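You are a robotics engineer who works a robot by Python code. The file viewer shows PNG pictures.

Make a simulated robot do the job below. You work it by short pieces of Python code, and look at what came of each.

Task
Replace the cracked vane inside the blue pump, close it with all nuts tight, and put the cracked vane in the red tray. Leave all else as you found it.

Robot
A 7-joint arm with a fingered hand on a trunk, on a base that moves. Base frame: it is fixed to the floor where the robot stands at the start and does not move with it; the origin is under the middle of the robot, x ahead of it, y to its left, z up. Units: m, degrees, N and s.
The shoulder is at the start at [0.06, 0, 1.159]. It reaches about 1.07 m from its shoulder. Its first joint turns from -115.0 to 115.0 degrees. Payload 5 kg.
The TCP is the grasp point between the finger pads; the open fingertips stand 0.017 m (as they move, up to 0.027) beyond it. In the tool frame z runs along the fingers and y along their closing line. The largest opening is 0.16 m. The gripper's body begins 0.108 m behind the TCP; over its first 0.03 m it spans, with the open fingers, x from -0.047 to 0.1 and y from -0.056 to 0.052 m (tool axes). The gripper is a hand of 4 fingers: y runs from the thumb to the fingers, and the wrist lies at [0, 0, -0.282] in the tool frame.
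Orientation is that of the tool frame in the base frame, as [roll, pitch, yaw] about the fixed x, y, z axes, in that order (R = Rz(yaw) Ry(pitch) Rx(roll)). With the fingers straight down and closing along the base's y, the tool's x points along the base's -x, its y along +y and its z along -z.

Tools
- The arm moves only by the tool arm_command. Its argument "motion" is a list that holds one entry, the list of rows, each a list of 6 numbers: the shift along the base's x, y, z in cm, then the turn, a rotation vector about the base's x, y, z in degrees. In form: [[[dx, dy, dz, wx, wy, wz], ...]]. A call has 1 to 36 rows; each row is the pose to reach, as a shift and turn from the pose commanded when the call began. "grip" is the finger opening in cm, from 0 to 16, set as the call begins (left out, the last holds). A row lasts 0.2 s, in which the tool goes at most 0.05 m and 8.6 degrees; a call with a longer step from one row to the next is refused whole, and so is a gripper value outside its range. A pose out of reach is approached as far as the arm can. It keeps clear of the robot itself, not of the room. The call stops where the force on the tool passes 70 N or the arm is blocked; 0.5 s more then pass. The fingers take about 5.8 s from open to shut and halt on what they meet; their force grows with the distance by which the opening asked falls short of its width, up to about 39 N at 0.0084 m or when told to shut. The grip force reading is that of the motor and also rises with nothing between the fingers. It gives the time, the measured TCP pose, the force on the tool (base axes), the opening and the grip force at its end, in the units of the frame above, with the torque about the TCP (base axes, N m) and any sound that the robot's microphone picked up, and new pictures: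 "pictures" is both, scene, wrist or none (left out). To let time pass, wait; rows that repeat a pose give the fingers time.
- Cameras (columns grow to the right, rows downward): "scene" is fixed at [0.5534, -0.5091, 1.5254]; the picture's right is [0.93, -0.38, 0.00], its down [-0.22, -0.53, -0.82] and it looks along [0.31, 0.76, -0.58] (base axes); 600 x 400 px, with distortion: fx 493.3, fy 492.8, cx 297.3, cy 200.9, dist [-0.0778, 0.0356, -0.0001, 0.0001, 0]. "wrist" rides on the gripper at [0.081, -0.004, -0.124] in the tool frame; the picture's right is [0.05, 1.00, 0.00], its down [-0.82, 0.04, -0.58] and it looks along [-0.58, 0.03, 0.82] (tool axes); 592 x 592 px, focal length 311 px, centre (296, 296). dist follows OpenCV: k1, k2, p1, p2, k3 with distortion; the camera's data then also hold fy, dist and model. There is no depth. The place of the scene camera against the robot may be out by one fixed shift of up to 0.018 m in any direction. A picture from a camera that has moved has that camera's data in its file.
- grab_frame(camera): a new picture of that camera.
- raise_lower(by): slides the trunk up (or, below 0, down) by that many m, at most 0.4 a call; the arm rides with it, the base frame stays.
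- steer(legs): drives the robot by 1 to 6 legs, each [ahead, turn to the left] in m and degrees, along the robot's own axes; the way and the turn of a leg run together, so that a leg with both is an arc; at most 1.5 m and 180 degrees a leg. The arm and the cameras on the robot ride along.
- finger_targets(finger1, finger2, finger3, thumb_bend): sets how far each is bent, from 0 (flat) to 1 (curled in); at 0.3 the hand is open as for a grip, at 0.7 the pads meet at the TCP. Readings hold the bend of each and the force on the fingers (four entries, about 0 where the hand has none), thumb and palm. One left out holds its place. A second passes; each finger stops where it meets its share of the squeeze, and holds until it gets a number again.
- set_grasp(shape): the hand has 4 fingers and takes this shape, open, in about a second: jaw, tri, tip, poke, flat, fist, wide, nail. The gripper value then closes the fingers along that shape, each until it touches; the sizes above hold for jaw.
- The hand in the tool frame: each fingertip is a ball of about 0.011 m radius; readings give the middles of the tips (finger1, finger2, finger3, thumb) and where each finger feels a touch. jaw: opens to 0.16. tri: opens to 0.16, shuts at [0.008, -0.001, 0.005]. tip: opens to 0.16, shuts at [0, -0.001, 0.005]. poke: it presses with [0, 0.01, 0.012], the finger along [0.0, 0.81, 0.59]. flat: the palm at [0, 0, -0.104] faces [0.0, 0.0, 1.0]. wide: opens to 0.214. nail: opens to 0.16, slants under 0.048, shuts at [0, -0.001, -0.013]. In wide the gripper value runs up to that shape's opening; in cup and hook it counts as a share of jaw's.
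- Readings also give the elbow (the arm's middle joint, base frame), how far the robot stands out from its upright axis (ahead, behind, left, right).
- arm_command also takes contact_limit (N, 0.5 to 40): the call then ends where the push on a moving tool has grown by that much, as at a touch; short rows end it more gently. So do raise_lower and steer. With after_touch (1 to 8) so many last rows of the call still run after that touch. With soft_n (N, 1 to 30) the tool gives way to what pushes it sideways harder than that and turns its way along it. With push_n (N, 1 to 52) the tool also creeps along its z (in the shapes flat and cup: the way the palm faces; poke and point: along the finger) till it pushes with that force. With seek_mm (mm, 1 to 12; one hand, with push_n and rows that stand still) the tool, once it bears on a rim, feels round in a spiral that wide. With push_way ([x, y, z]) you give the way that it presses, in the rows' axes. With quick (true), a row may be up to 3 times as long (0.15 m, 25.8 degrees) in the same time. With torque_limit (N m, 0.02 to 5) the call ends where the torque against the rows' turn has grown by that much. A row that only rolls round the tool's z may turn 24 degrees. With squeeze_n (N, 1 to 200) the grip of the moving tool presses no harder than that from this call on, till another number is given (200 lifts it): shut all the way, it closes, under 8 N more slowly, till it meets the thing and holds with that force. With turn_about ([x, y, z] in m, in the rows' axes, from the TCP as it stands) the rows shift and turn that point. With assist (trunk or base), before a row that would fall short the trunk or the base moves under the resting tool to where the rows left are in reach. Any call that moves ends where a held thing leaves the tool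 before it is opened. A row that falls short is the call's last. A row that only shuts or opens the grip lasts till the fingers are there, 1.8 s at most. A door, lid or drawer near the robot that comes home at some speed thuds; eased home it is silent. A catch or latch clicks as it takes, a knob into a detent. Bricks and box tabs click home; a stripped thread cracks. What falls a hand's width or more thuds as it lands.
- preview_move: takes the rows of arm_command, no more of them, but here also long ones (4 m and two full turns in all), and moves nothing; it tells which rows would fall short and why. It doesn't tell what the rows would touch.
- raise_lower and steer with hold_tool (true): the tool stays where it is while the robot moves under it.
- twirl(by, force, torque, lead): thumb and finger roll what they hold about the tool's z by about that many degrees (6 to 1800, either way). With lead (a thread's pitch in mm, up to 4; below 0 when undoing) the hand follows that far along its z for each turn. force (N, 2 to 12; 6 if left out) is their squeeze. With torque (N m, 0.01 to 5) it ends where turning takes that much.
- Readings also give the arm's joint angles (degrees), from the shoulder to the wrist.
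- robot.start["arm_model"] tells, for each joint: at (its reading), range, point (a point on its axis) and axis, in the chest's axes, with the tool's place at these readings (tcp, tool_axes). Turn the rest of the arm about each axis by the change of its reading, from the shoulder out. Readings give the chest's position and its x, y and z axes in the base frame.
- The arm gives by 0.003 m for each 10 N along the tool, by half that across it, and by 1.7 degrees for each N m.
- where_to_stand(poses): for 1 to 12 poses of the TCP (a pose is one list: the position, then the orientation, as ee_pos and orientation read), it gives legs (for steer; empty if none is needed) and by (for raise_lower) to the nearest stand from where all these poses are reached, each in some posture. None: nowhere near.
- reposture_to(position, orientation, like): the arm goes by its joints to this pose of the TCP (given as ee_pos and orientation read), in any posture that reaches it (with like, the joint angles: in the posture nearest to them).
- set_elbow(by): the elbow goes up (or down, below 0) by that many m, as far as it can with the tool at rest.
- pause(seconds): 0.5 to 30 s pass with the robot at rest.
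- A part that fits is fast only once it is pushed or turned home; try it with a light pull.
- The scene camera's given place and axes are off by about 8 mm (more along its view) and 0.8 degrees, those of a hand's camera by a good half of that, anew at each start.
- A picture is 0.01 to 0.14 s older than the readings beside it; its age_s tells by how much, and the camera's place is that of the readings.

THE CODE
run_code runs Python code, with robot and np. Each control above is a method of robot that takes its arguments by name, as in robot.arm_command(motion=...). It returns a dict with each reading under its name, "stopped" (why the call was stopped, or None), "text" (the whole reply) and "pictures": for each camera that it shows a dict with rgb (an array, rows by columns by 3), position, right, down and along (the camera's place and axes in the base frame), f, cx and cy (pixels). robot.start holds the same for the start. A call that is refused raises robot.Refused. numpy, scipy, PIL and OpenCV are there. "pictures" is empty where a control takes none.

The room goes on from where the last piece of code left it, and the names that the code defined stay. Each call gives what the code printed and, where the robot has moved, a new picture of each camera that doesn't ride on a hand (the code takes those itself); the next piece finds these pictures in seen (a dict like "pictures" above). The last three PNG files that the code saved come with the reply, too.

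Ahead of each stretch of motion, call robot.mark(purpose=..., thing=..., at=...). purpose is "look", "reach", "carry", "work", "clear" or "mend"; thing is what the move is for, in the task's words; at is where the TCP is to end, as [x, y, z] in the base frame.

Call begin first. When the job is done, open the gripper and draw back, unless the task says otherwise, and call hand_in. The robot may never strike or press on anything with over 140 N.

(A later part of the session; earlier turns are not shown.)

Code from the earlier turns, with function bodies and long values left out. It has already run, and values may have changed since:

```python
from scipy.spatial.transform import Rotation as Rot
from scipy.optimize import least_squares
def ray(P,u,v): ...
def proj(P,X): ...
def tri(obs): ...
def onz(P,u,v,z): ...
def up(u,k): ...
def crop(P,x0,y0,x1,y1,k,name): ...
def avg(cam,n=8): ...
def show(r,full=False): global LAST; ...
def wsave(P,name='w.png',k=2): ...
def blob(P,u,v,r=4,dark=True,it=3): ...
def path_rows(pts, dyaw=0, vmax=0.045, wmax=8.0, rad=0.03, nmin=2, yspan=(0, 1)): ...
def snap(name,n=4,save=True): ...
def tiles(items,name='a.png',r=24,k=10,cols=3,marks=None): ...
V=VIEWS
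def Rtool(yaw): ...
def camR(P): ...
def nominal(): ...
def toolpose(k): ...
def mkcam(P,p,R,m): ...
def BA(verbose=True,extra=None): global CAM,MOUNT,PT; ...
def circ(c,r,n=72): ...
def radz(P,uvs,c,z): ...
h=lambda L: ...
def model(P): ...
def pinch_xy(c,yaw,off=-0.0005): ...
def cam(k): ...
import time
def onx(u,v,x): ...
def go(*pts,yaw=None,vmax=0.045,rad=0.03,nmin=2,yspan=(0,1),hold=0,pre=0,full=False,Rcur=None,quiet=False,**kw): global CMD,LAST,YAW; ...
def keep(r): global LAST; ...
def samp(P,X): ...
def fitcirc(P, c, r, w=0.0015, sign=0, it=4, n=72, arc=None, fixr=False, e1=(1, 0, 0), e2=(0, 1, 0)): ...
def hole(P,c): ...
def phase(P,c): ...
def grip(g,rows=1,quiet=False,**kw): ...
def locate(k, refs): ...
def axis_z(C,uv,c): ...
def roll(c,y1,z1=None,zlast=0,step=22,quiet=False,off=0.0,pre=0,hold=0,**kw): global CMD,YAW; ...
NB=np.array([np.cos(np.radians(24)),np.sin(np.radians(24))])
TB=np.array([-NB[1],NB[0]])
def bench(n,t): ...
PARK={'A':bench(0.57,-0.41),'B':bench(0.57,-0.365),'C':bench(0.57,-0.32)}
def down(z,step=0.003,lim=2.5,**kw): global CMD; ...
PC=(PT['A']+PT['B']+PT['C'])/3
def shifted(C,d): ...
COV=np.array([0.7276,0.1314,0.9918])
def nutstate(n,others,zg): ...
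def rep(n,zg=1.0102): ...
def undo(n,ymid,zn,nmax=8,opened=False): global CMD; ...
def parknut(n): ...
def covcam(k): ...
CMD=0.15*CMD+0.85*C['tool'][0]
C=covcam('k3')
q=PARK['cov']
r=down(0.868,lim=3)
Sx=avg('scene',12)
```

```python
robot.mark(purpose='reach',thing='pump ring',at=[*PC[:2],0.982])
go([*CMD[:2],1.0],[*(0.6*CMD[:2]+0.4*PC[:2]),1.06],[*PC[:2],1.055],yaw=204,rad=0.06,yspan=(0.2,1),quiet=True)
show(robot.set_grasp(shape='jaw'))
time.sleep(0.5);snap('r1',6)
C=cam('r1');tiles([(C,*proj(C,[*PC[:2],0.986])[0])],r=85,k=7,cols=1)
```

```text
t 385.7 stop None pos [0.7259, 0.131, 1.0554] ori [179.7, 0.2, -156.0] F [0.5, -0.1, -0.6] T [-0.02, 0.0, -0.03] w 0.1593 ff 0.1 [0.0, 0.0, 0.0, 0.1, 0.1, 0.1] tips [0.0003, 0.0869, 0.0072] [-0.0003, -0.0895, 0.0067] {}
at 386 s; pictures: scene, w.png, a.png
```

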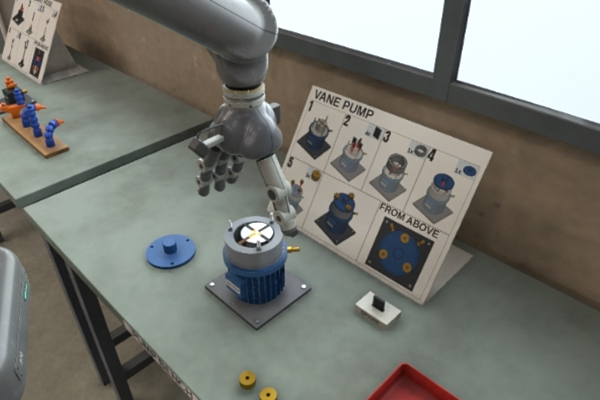

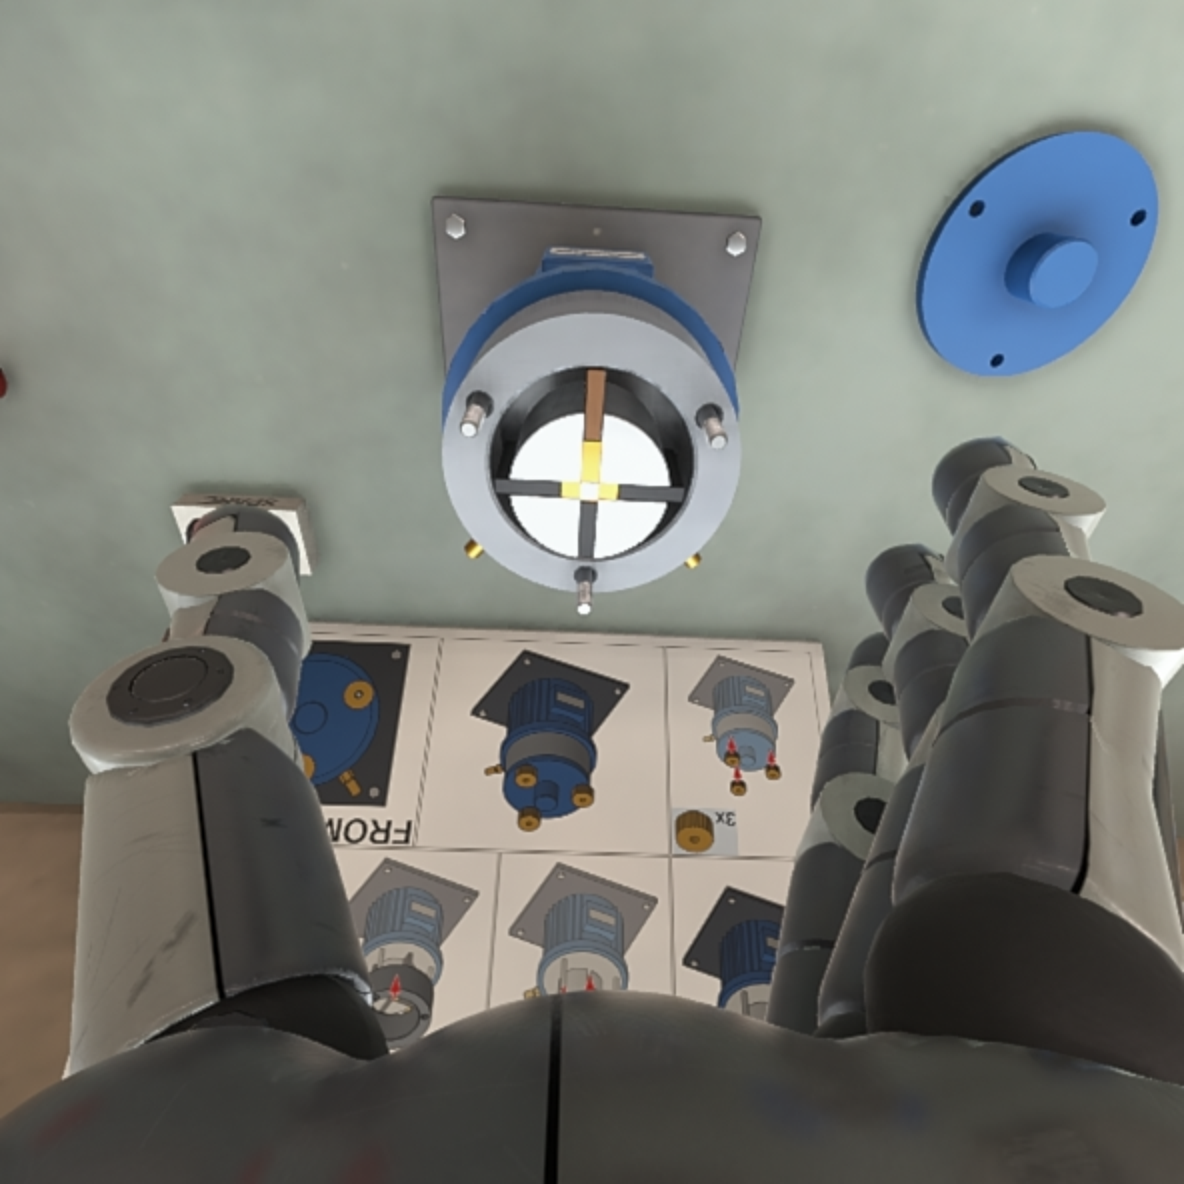

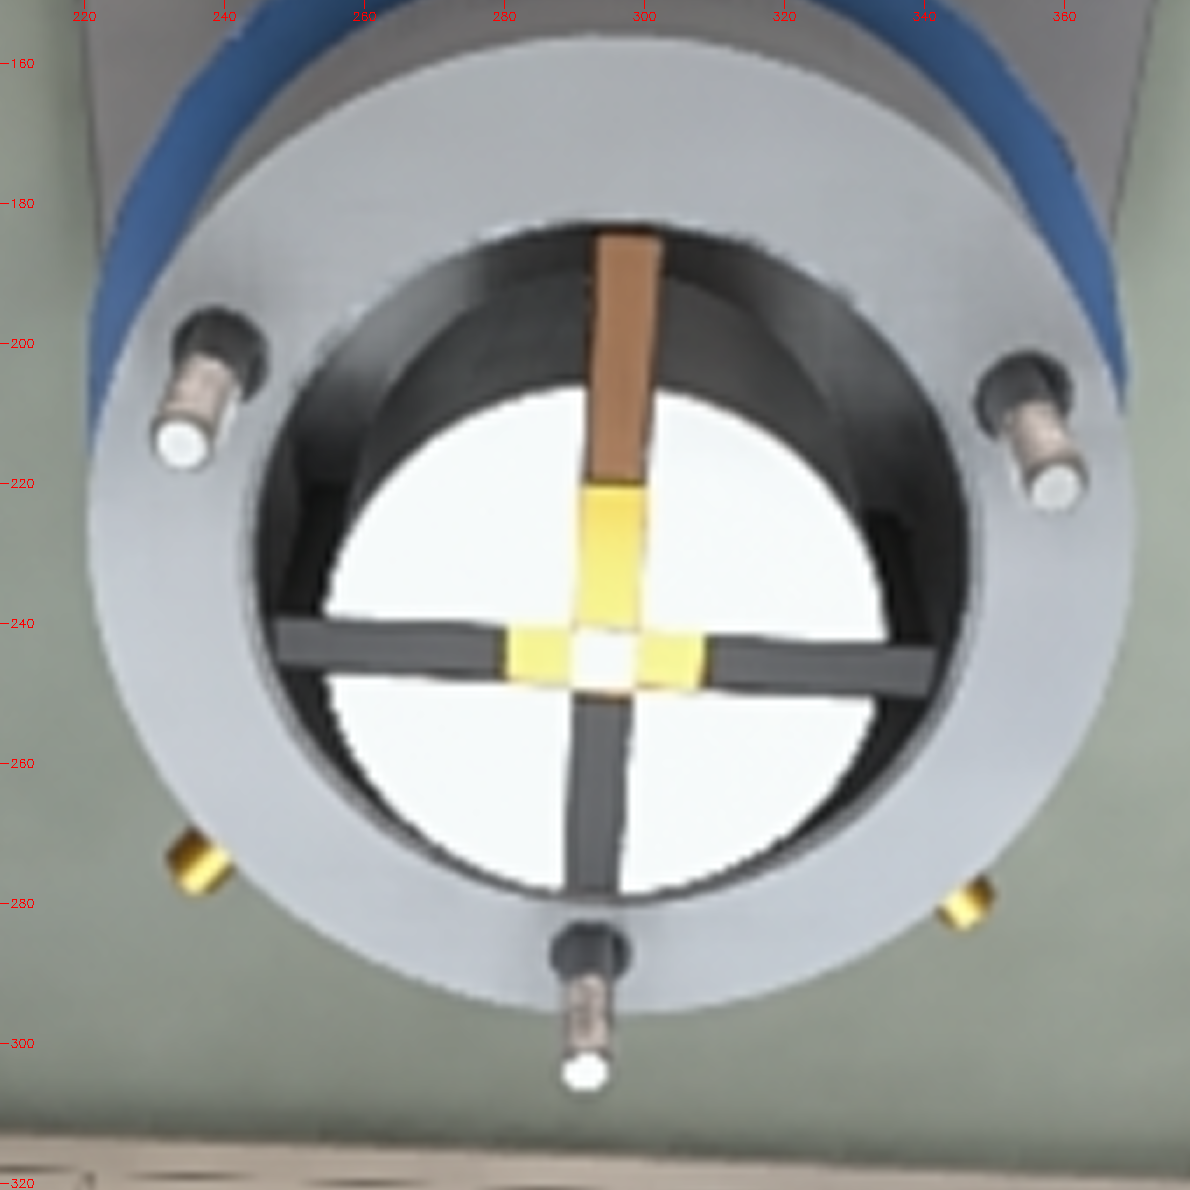

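```python
STUD={n:np.r_[PT[n][:2],1.0046] for n in 'ABC'}
C=cam('r1');uv={'A':(233.9,214.2),'B':(358.8,220.4),'C':(291.4,304.0)}
print({n:(proj(C,STUD[n])[0],uv[n]) for n in uv})
for n,s in zip('ABC',((258.0,241.6),(229.5,220.5),(271.0,213.4))): print(n,tri([(C,*uv[n]),(CAM['S'],*s)]))
C=locate('r1',[(STUD[n],uv[n]) for n in uv]);print(C['chi'],C['tool'][0]-CMD);Cr1=C
def nt(X): return np.round([(X[:2]-PC[:2])@NB*1e3,(X[:2]-PC[:2])@TB*1e3],1)
print('outer',fitcirc(C,[*PC[:2],0.986],0.051,0.002,n=180),'inner',fitcirc(C,[*PC[:2],0.986],0.0355,0.002,n=180))
for n in 'ABC':print(n,fitcirc(C,[*PT[n][:2],0.986],0.0042,0.001))
for nm,u in {'vane out l':(293.2,184.3),'vane out r':(302.8,184.8),'vane in l':(291.6,219.6),'vane in r':(300.2,220),'rotor':(296,206),'rotor l':(254,242),'rotor r':(334.6,245),'ctr':(294.2,245.2),'left v':(247,243),'right v':(341.5,247),'spacer l':(290.7,221),'spacer r':(300.6,221.3)}.items():print(nm,nt(onz(C,*u,0.9855)))
CMD=0.3*CMD+0.7*C['tool'][0]
go([*PC[:2],1.02],[*PC[:2],0.982],vmax=0.014,grip=11.8,rad=0.01,hold=1)
time.sleep(0.5);snap('r2');C=cam('r2');print(C['tool'][0],fitcirc(C,[*PC[:2],0.986],0.051,0.002,n=180),LAST['fingertips'])
```

```text
{'A': (array([232.1294, 213.1365]), (233.9, 214.2)), 'B': (array([357.1629, 219.4664]), (358.8, 220.4)), 'C': (array([290.2583, 303.2227]), (291.4, 304.0))}
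A (array([0.7243, 0.0898, 1.0001]), [0.001, 0.001])
B (array([0.6938, 0.1581, 1.003 ]), [0.0002, 0.0002])
C (array([0.7674, 0.1499, 1.0037]), [0.0002, 0.0002])
6.329808445947815 [-0.0013 -0.0015 -0.0004]
outer (array([0.7264, 0.1311, 0.986 ]), np.float64(0.05016468653099012), np.float64(0.08748630901099855)) inner (array([0.7269, 0.1315, 0.986 ]), np.float64(0.03541736425625938), np.float64(0.20964293739945267))
A (array([0.7222, 0.089 , 0.986 ]), np.float64(0.00447266645283006), np.float64(0.09290502907385303))
B (array([0.6923, 0.1561, 0.986 ]), np.float64(0.004512351013387866), np.float64(0.07715642959187))
C (array([0.7651, 0.1483, 0.986 ]), np.float64(0.00444887278232146), np.float64(0.10359007142860757))
vane out l [-35.   -2.8]
vane out r [-35.    3.1]
vane in l [-12.2  -2.7]
vane in r [-12.3   3. ]
rotor [-21.5  -0.3]
rotor l [  5.2 -27.8]
rotor r [ 4.5 27.9]
ctr [ 6.2 -0. ]
left v [  6.2 -32.6]
right v [ 5.8 32.9]
spacer l [-11.2  -3.2]
spacer r [-11.4   3.3]
t 387.7 stop None pos [0.7282, 0.1334, 0.9821] ori [179.6, 0.2, -156.0] F [-0.6, 0.2, 0.2] T [0.04, 0.02, -0.01] w 0.118 ff 0.0 [0.0, 0.0, 0.0, 0.0, 0.0, 0.0] tips [-0.0001, 0.0694, 0.0067] [-0.0003, -0.0724, 0.0046] {"joints allow a turn about the tool's z of": [360.0, -90.0]}
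  read-cmd mm [0.5 2.1 0.1]
[0.7287 0.1328 0.9823] (array([0.7277, 0.1315, 0.986 ]), np.float64(0.04978401121823939), np.float64(0.0666201673404955)) [[0.0308, 0.0689, 0.0072], [-0.0001, 0.0694, 0.0067], [-0.0297, 0.07, 0.0072], [-0.0003, -0.0724, 0.0046]]
at 388 s; pictures: scene, w.png
```

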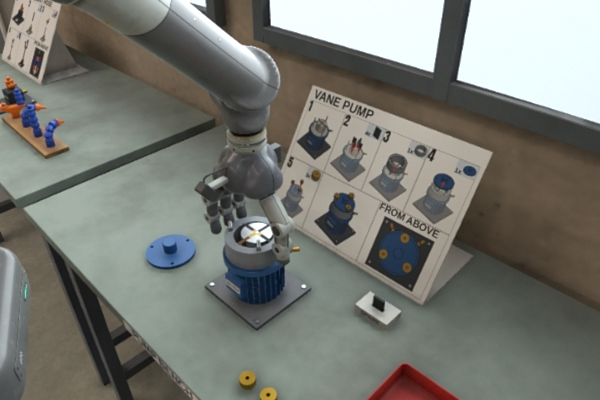

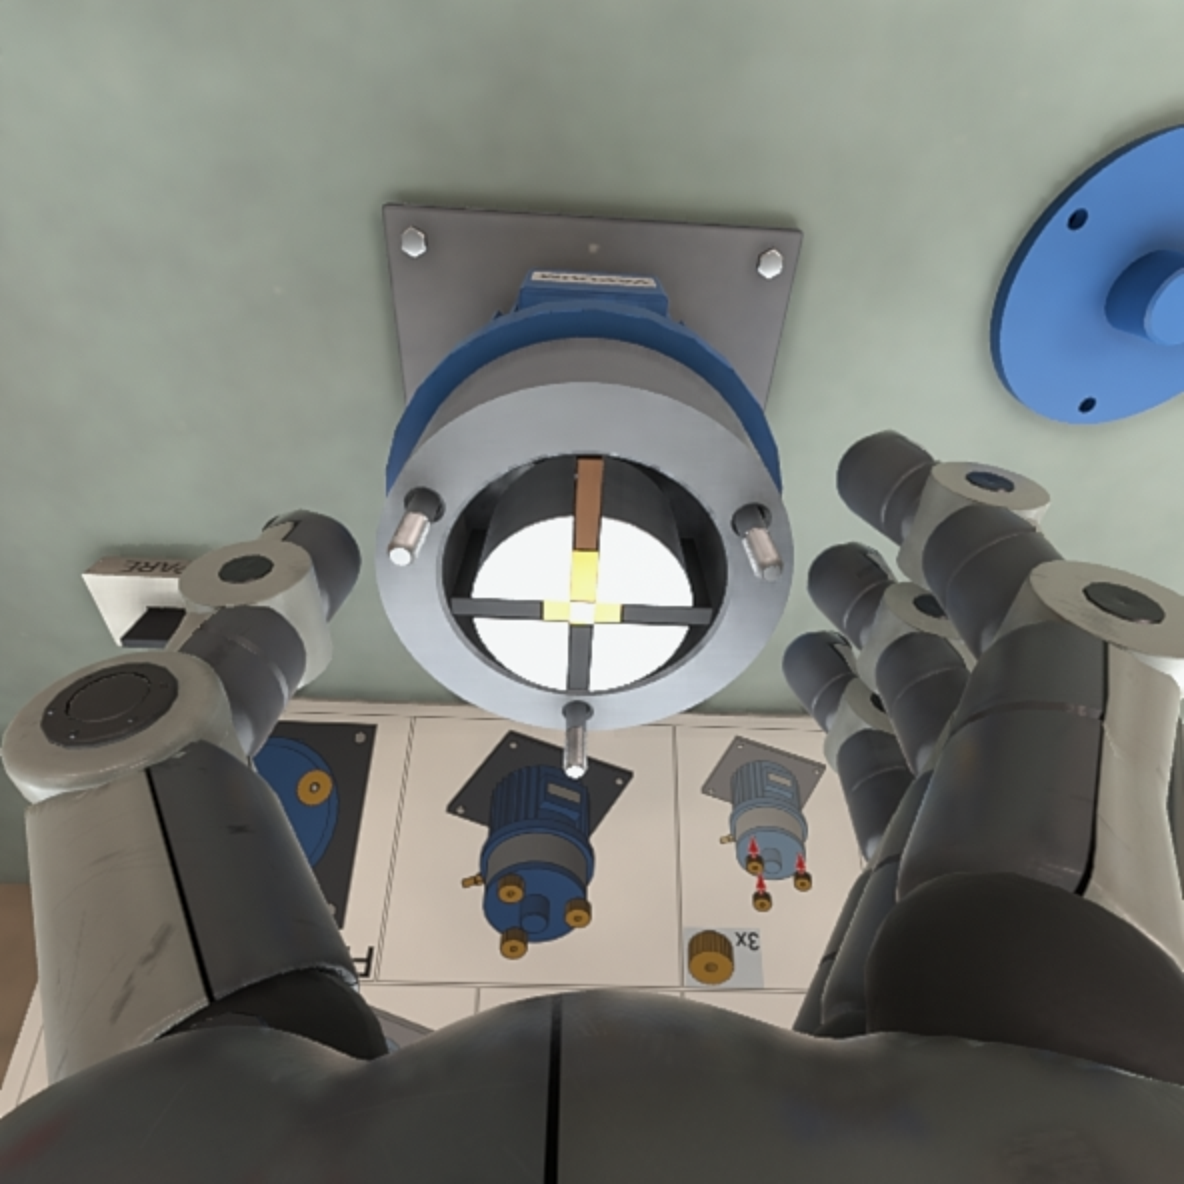

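```python
CMD[:2]=0.2*CMD[:2]+0.8*C['tool'][0][:2]
go([*PC[:2],0.982],nmin=1,hold=7,grip=8,squeeze_n=20)
time.sleep(0.5);snap('r3',save=False);print(LAST['fingertips'])
PARK['ring']=bench(0.79,0.06);q=PARK['ring']
assert LAST['finger_force']>15
robot.mark(purpose='carry',thing='pump ring',at=[*q,0.882])
go([*CMD[:2],1.046],vmax=0.006,contact_limit=18)
time.sleep(0.5);snap('r4')
Sx=avg('scene',8);crop(Sx,200,170,310,280,10,'a.png')
```

```text
t 390.0 stop None pos [0.7278, 0.1326, 0.981] ori [179.5, 0.1, -156.0] F [-2.1, 2.2, 0.9] T [0.07, 0.03, -0.05] w 0.0881 ff 20.0 [7.0, 9.2, 6.2, 0.0, 19.1, 0.1] tips [0.0002, 0.0581, 0.0056] [-0.0002, -0.0607, 0.0036] {'mean force': [-0.77, 0.77, -0.14], 'touch': [[0.026, 0.0431, 0.0057], [0.0003, 0.0502, 0.0061], [-0.0257, 0.0428, 0.0057], [0.0001, -0.0502, 0.0043]], "joints allow a turn about the tool's z of": [360.0, -90.0]}
  read-cmd mm [ 0.1  1.3 -1. ]
[[0.0303, 0.0494, 0.0056], [0.0002, 0.0581, 0.0056], [-0.0295, 0.0503, 0.0063], [-0.0002, -0.0607, 0.0036]]
t 393.9 stop None pos [0.729, 0.1309, 1.0476] ori [179.7, 0.2, -156.1] F [0.2, 0.4, -4.2] T [-0.04, 0.01, 0.04] w 0.0879 ff 20.4 [6.6, 8.4, 5.8, 0.1, 20.3, 0.0] tips [0.0002, 0.0581, 0.0056] [-0.0002, -0.0607, 0.0036] {'touch': [[0.0267, 0.0448, 0.0068], [-0.0002, 0.0497, 0.0063], [-0.0261, 0.0432, 0.0059], [0.0001, -0.0509, 0.0044]], "joints allow a turn about the tool's z of": [360.0, -80.0]}
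  read-cmd mm [ 1.3 -0.4  1.6]
at 394 s; pictures: scene, w.png, a.png
```

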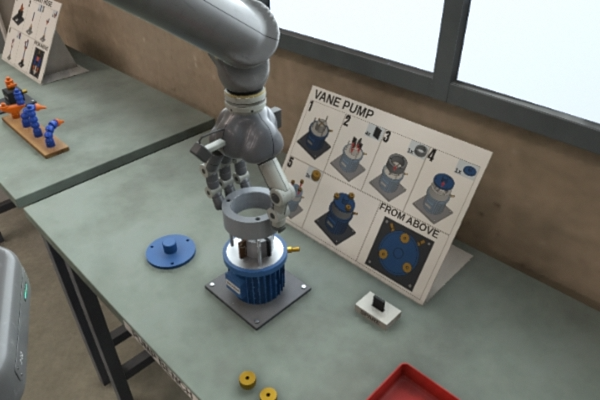

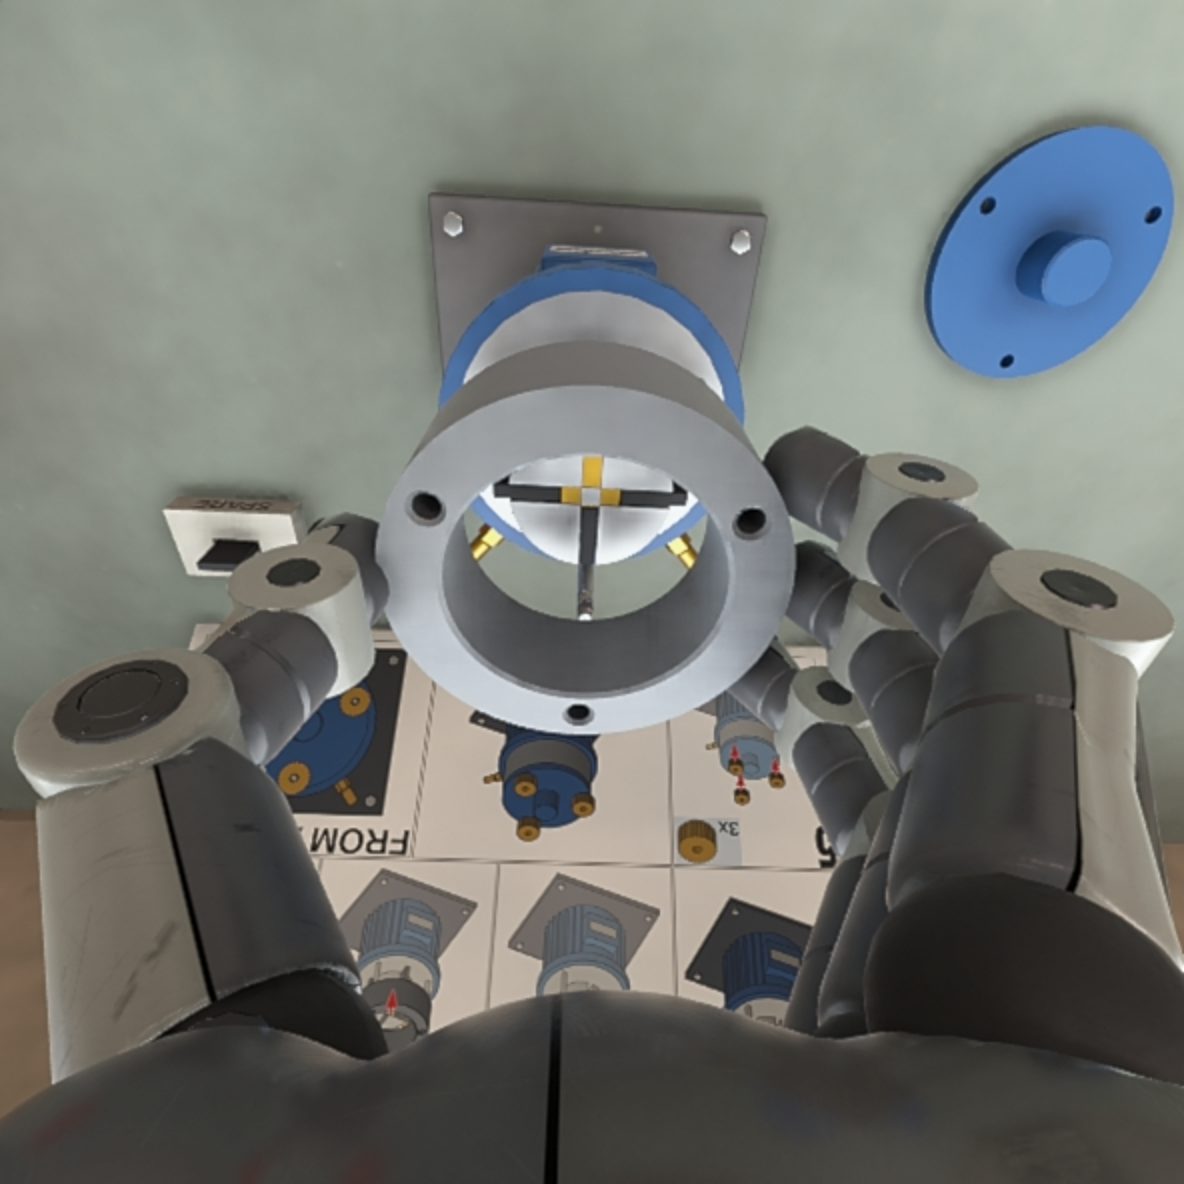

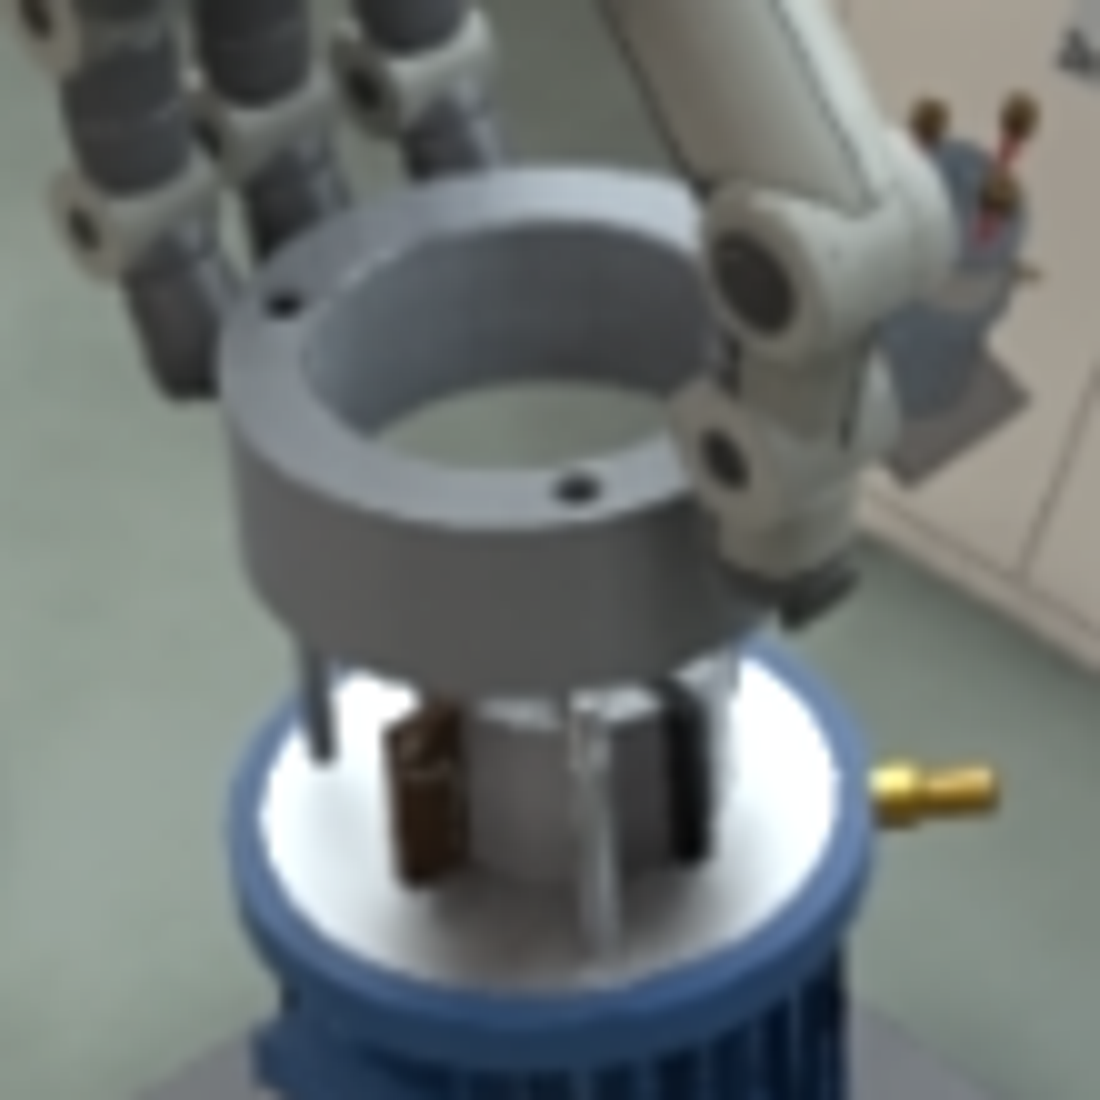

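```python
go([*CMD[:2],1.062],[*q,1.055],[*q,0.894],rad=0.07,vmax=0.04,quiet=True)
r=down(0.872,lim=4)
assert r['stopped'] and r['gripper_width']>0.08
snap('r5',save=False);CMDring=CMD.copy()
robot.mark(purpose='clear',thing='pump ring',at=[*q,0.97])
grip(11.8,quiet=True);time.sleep(0.3);snap('r6')
Sx=avg('scene',16);V['Srot']=Sx;crop(Sx,210,195,300,285,12,'a.png');crop(Sx,345,280,410,340,14,'b.png')
```

```text
t 398.8 stop stopped in row 7: the force on the tool changed by as much as was asked; the commanded pose now lies on the row's line, as far along as the tool got pos [0.698, 0.375, 0.8821] ori [179.7, 0.2, -156.1] F [0.0, -0.9, -1.8] T [0.05, 0.01, 0.03] w 0.0881 ff 19.9 [6.5, 8.3, 5.8, 0.0, 20.7, 0.0] tips [0.0002, 0.0581, 0.0056] [-0.0002, -0.0607, 0.0036] {'touch': [[0.0251, 0.0429, 0.006], [0.0, 0.0496, 0.0062], [-0.0247, 0.0426, 0.006], [0.0001, -0.0505, 0.0039]], "joints allow a turn about the tool's z of": [340.0, -110.0], 'stopped in row 7': "the force on the tool changed by as much as was asked; the commanded pose now lies on the row's line, as far along as the tool got"}
at 400 s; pictures: scene, w.png, a.png, b.png
```

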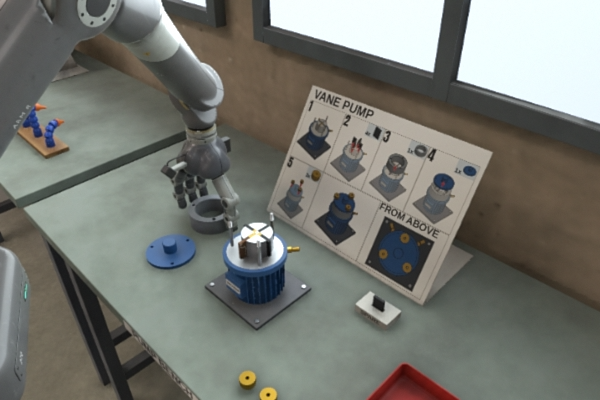

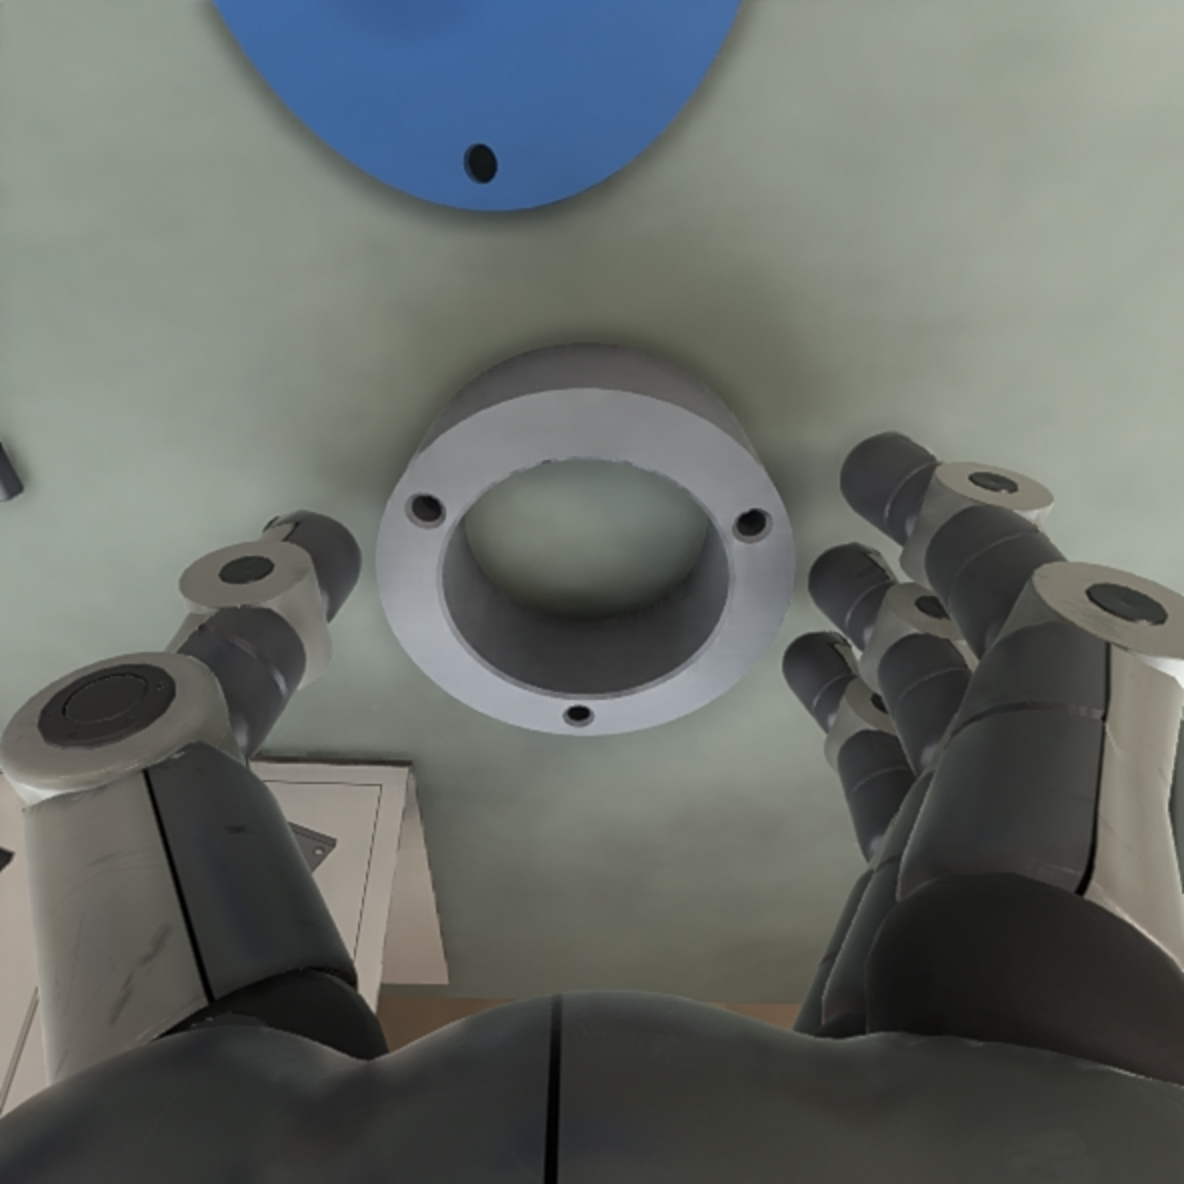

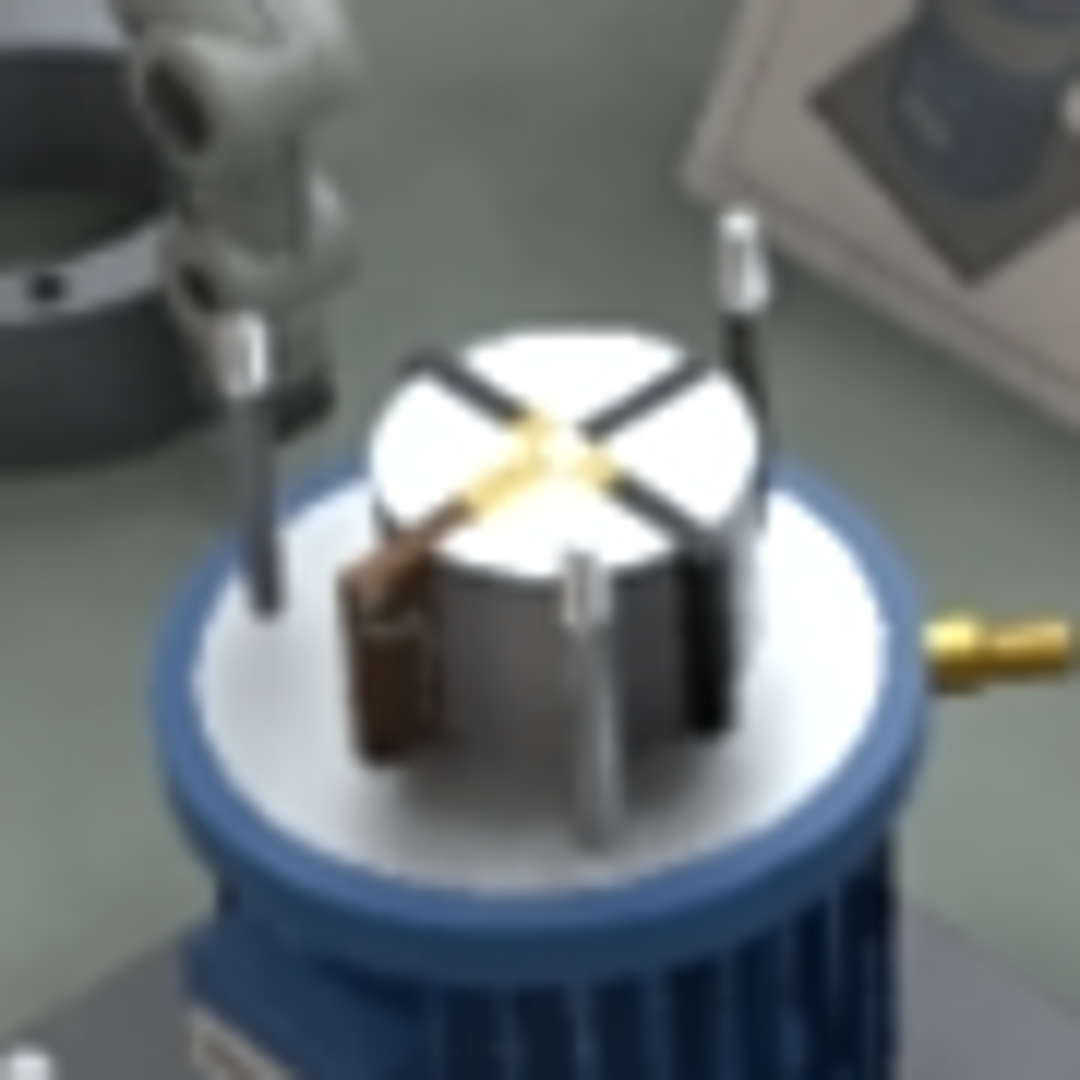

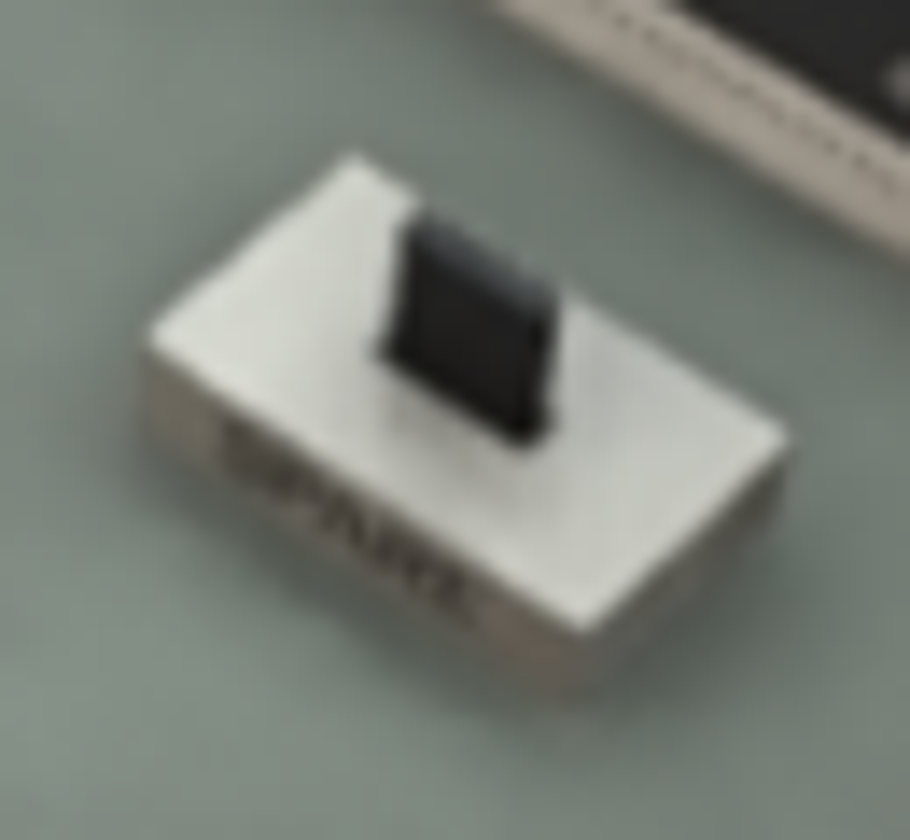

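```python
T=mkcam(V['v3'],np.zeros(3),np.eye(3),MOUNT)
th={0.0345:[np.array([0,-0.0295,0.004]),onx(203.5,285,0.013),onx(109,335,0.016)],0.0026:[np.array([0,-0.0122,0.004]),onx(240,286,0.013),onx(149,329,0.016)]}
fi={0.0345:[np.array([0,0.0274,0.006]),onx(393,292,0.011),onx(459,354,0.0135)],0.0026:[np.array([0,0.0141,0.007]),onx(367,289,0.011),onx(432,347,0.0135)]}
print(th,fi)
def chain(D,w):
    a=(w-0.0026)/(0.0345-0.0026);return [(p*(1-a)+q*a)*[0,1,1] for p,q in zip(D[0.0026],D[0.0345])]
def Rt(yaw,tilt): return Rtool(yaw)@Rot.from_euler('y',-tilt,degrees=True).as_matrix()
print(Rt(204,30)[:,2],NB)
def clear(uc,zc,tilt,w):
    R=Rt(204,tilt);c=np.r_[PC[:2]-uc*NB,zc];p=c-R@[0,0,0.005];out=[]
    for D,rs in ((th,(0.013,0.0145,0.017)),(fi,(0.011,0.012,0.0145))):
        ch=chain(D,w);ds=1;dr=1
        for i in range(2):
            for s in np.linspace(0,1,15):
                X=p+R@(ch[i]*(1-s)+ch[i+1]*s);r=rs[i]*(1-s)+rs[i+1]*s
                for n in 'AB': ds=min(ds,np.hypot(max(np.linalg.norm(X[:2]-PT[n][:2])-0.003,0),max(X[2]-1.0055,0))-r)
                dr=min(dr,np.hypot(max(np.linalg.norm(X[:2]-PC[:2]-0.0062*NB)-0.028,0),max(X[2]-0.986,0))-r)
        out+=[ds,dr]
    return np.round(np.array(out)*1e3,1)
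for tilt in (0,15,25,35,45):
    print(tilt,[clear(0.032,0.980,tilt,w) for w in (0.004,0.013,0.018)])
SP=np.array([0.91,-0.003,0.875])
its=[]
for k in ('v3','v4','v6','r4','c4','k1'):
    C=CAM[k] if k in CAM else cam(k);its.append((C,*proj(C,SP)[0]))
tiles(its,r=32,k=8)
```

```text
{0.0345: [array([ 0.    , -0.0295,  0.004 ]), array([ 0.013 , -0.039 , -0.0162]), array([ 0.016 , -0.0603, -0.0521])], 0.0026: [array([ 0.    , -0.0122,  0.004 ]), array([ 0.013 , -0.0236, -0.0157]), array([ 0.016 , -0.049 , -0.0485])]} {0.0345: [array([0.    , 0.0274, 0.006 ]), array([ 0.011 ,  0.0443, -0.0119]), array([ 0.0135,  0.0561, -0.052 ])], 0.0026: [array([0.    , 0.0141, 0.007 ]), array([ 0.011 ,  0.0328, -0.0104]), array([ 0.0135,  0.0478, -0.0491])]}
[ 0.4568  0.2034 -0.866 ] [0.9135 0.4067]
0 [array([-5.1, -0.7, -5.1,  1.9]), array([-6.5,  1.2, -4.7,  3.4]), array([-6.9,  2.4, -4.4,  4.4])]
15 [array([ 1.3, -0.4,  0. ,  1.5]), array([ 0.1,  1.4, -0.5,  3. ]), array([-0.4,  2.6, -0.8,  4. ])]
25 [array([ 5.4, -0.3,  2.4,  1.2]), array([3.5, 1.5, 1.5, 2.8]), array([2.2, 2.8, 0.9, 3.8])]
35 [array([ 8. , -0.1,  4.2,  0.9]), array([5. , 1.7, 2.9, 2.6]), array([3.3, 2.9, 2.1, 3.6])]
45 [array([9.2, 0. , 5.4, 0.6]), array([5.8, 1.8, 3.8, 2.4]), array([3.8, 3. , 2.8, 3.4])]
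at 400 s; pictures: a.png
```

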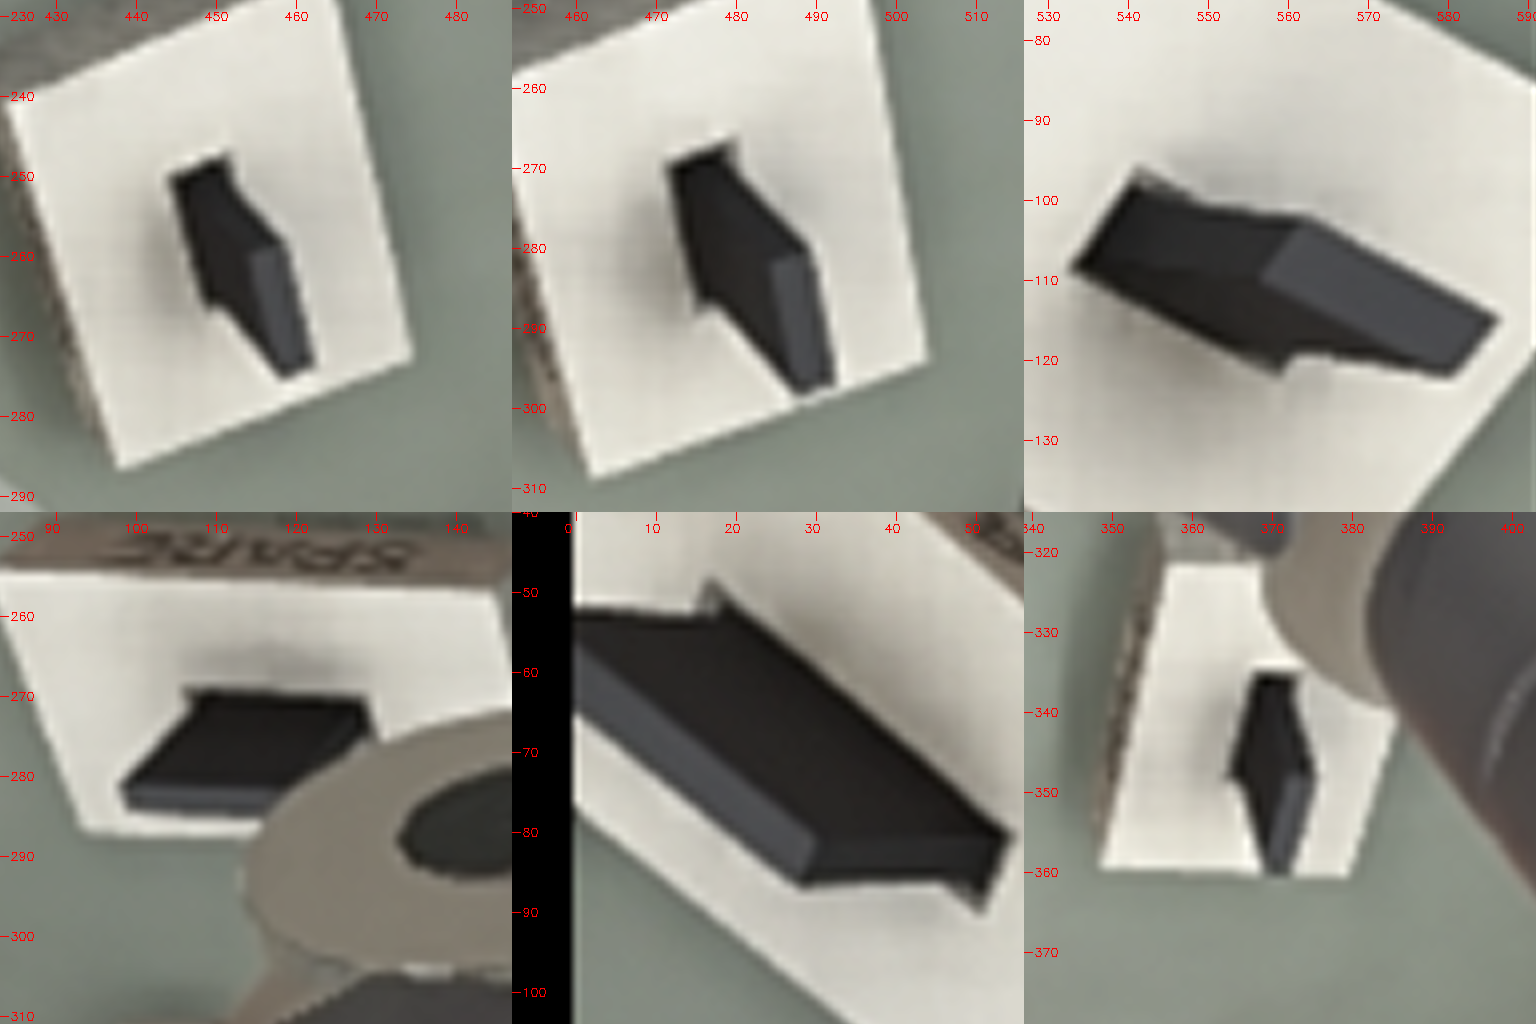

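```python
AM=robot.start['arm_model']
def fk(q):
    p=np.array(AM['tcp']);R=np.array(AM['tool_axes']).T
    for i in range(6,-1,-1):
        Q=Rot.from_rotvec(np.array(AM['axis'][i])*np.radians(q[i]-AM['at'][i])).as_matrix();a=np.array(AM['point'][i]);p=a+Q@(p-a);R=Q@R
    return p,R
def ik(p,R,q0,dz=0):
    ch=np.array([0.2,0.001,1.159+dz])
    def f(q):
        a,b=fk(q);return np.r_[(a+ch-p)*1e3,Rot.from_matrix(b@R.T).as_rotvec(degrees=True)*5,(q-q0)*0.002,(q[2]-q0[2])*0.02]
    o=least_squares(f,np.array(q0,float));return np.round(o.x,0),round(np.abs(o.fun[:6]).max(),2)
top=[tri([(CAM['v3'],*a),(CAM['v4'],*b),(CAM['v6'],*c)]) for a,b,c in [((454.2,259.9),(484.2,281.5),(556.2,109.6)),((458.6,258.3),(489,279.8),(562.2,101.9)),((462.3,273.6),(492.5,297),(586.3,114.8)),((458.3,275.5),(488,298.6),(580.3,122.3))]]
for X,e in top:print(X,e,X[:2]@NB,X[:2]@TB)
SP=np.mean([X for X,e in top],0);print(SP)
q0=np.array(LAST['joint angles']);print(q0)
pv=np.r_[PC[:2]-0.032*NB,0.984]
for dz in (0,-0.1):
    print(dz,'pump204',ik(pv,Rt(204,32),q0,dz),'pump24',ik(pv,Rt(24,-32),q0+[0,0,0,0,0,0,180],dz))
    print(dz,'spare',ik(SP,Rt(294,32),q0-[0,0,0,0,0,0,90],dz),ik(SP,Rt(-66,-32),q0+[0,0,0,0,0,0,240],dz))
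```

```text
[0.9053 0.0008 0.8816] [0.0001, 0.0003, 0.0003] 0.8273478180182607 -0.36751707950301893
[0.9111 0.0011 0.8791] [0.0001, 0.0001, 0.0001] 0.8327928447633327 -0.3696149345675133
[ 0.9189 -0.0181  0.8818] [0.0005, 0.0001, 0.0004] 0.8320705461770628 -0.3902329251682261
[ 0.9134 -0.0187  0.884 ] [0.0001, 0.0003, 0.0004] 0.8268556328694895 -0.3885556086281988
[ 0.9122 -0.0087  0.8816]
[-21.3  43.3  25.1  97.3 -37.9  51.9 -69.5]
0 pump204 (array([ 14.,   6.,  25., 144., -82.,  -6., -18.]), np.float64(0.0)) pump24 (array([ 14.,   6.,  25., 144., -82.,  -6., 162.]), np.float64(0.0))
0 spare (array([  23.,   68.,   25.,   55.,  -25.,   93., -242.]), np.float64(0.0)) (array([  5.,  51.,  24.,  90., -84.,  66., 195.]), np.float64(0.0))
-0.1 pump204 (array([  15.,   -9.,   24.,  139.,   26.,   25., -138.]), np.float64(0.0)) pump24 (array([ 15.,  -9.,  24., 139.,  26.,  25.,  42.]), np.float64(0.0))
-0.1 spare (array([  23.,   60.,   25.,   54.,  -27.,  103., -244.]), np.float64(0.0)) (array([  5.,  41.,  24.,  90., -77.,  71., 183.]), np.float64(0.0))
at 400 s; pictures: none, as the robot has not moved
```

```python
def ik(p,R,q0,dz=0,dx=0):
    ch=np.array([0.2+dx,0.001,1.159+dz])
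    def f(q):
        a,b=fk(q);return np.r_[(a+ch-p)*1e3,Rot.from_matrix(b@R.T).as_rotvec(degrees=True)*5,(q-q0)*0.001,(q[2]-q0[2])*0.1]
    o=least_squares(f,np.array(q0,float));return np.round(o.x,0),float(round(np.abs(o.fun[:6]).max(),2))
ps=np.r_[SP[:2]+0.008*TB,0.884]
for dx,dz in ((0,-0.1),(-0.1,0),(-0.1,-0.08),(-0.13,0)):
    for q3 in (25,10,0,-15):
        print(dx,dz,q3,ik(pv,Rt(24,-30),np.array([0,10,q3,120,-20,30,90.]),dz,dx),ik(ps,Rt(-66,-30),np.array([0,50,q3,80,-60,70,170.]),dz,dx))
def e(p,R):return [*p,*Rot.from_matrix(R).as_euler('xyz',degrees=True)]
print(robot.where_to_stand(poses=[e(pv,Rt(24,-30)),e(pv+[0,0,0.06],Rt(24,-30)),e(ps,Rt(-66,-30)),e(CMD,Rt(204,0))])['text'])
C=cam('r1');print([ (onz(C,u,v,0.851)[:2]@NB,onz(C,u,v,0.851)[:2]@TB) for u,v in ((411,321),(160,311))])
print('card top',tri([(CAM['S'],up(1478,3),up(458,3)),(CAM['S'],up(1478,3),up(458,3)+1)]) if 0 else '')
o,d=ray(CAM['S'],up(1478,3),up(458,3));b=onz(CAM['S'],up(1270,3),up(915,3),0.851);s=(b[:2]@TB-o[:2]@TB)/(d[:2]@TB);X=o+s*d;print(b[:2]@NB,b[:2]@TB,X[:2]@NB,X[2])
for u,v in ((291,547),(467,470),(521,598),(366,643)): X=onz(CAM['v2'],u/2,v/2,0.882);print('tray',X,X[:2]@NB,X[:2]@TB)
```

```text
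0 -0.1 25 (array([ 16.,  -9.,  25., 137.,  20.,  27.,  46.]), 0.0) (array([  6.,  41.,  25.,  90., -75.,  71., 182.]), 0.0)
0 -0.1 10 (array([ -0.,  -8.,  10., 137.,  15.,  26.,  52.]), 0.0) (array([ -5.,  39.,  10.,  90., -63.,  65., 179.]), 0.0)
0 -0.1 0 (array([-11.,  -8.,  -0., 137.,  11.,  25.,  56.]), 0.0) (array([-12.,  38.,   0.,  90., -55.,  61., 176.]), 0.0)
0 -0.1 -15 (array([-27.,  -8., -15., 137.,   5.,  25.,  62.]), 0.0) (array([-23.,  39., -15.,  90., -42.,  57., 170.]), 0.0)
-0.1 0 25 (array([ 14.,  18.,  25., 127.,   2.,   9.,  67.]), 0.0) (array([  3.,  63.,  25.,  64., -81.,  74., 176.]), 0.0)
-0.1 0 10 (array([  1.,  17.,  10., 127.,  30.,  11.,  40.]), 0.0) (array([ -5.,  61.,  10.,  64., -65.,  67., 174.]), 0.0)
-0.1 0 0 (array([ -8.,  16.,   0., 127.,  42.,  13.,  28.]), 0.0) (array([-10.,  60.,   0.,  64., -54.,  64., 171.]), 0.0)
-0.1 0 -15 (array([-22.,  17., -15., 127.,  54.,  16.,  16.]), 0.0) (array([-18.,  61., -15.,  64., -37.,  60., 164.]), 0.0)
-0.1 -0.08 25 (array([ 15.,   9.,  25., 123.,   6.,  23.,  59.]), 0.0) (array([  3.,  56.,  25.,  64., -78.,  80., 169.]), 0.0)
-0.1 -0.08 10 (array([  1.,   8.,  10., 123.,  12.,  24.,  53.]), 0.0) (array([ -5.,  54.,  10.,  64., -63.,  73., 167.]), 0.0)
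-0.1 -0.08 0 (array([ -8.,   8.,   0., 123.,  16.,  25.,  50.]), 0.0) (array([-10.,  54.,   0.,  64., -54.,  70., 164.]), 0.0)
-0.1 -0.08 -15 (array([-22.,   8., -15., 123.,  21.,  25.,  45.]), 0.0) (array([-18.,  55., -15.,  64., -38.,  67., 158.]), 0.0)
-0.13 0 25 (array([ 14.,  21.,  25., 122.,  -5.,  11.,  72.]), 0.0) (array([  1.,  68.,  25.,  53., -81.,  78., 170.]), 0.0)
-0.13 0 10 (array([  1.,  20.,  10., 122.,  23.,  13.,  46.]), 0.0) (array([ -5.,  66.,  10.,  53., -65.,  72., 167.]), 0.0)
-0.13 0 0 (array([ -8.,  20.,   0., 122.,  36.,  14.,  33.]), 0.0) (array([-10.,  66.,   0.,  53., -54.,  69., 165.]), 0.0)
-0.13 0 -15 (array([-21.,  20., -15., 122.,  50.,  18.,  19.]), 0.0) (array([-17.,  67., -15.,  53., -37.,  65., 159.]), 0.0)
legs: []
by: 0.0
[(np.float64(0.8981121517737404), np.float64(-0.0035519304700418644)), (np.float64(0.8979129780811901), np.float64(-0.34702128329013315))]
card top 
0.899383898044532 -0.4259884886811751 1.047484805276101 1.1100199217291615
tray [ 0.846  -0.3067  0.882 ] 0.6481559777241122 -0.6243077035763516
tray [ 0.7748 -0.1708  0.882 ] 0.6383581123623843 -0.4712235861635546
tray [ 0.8827 -0.1335  0.882 ] 0.752096934611533 -0.48098253721538275
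tray [ 0.9377 -0.2639  0.882 ] 0.7493055907297732 -0.6224911418490373
at 400 s; pictures: scene
```

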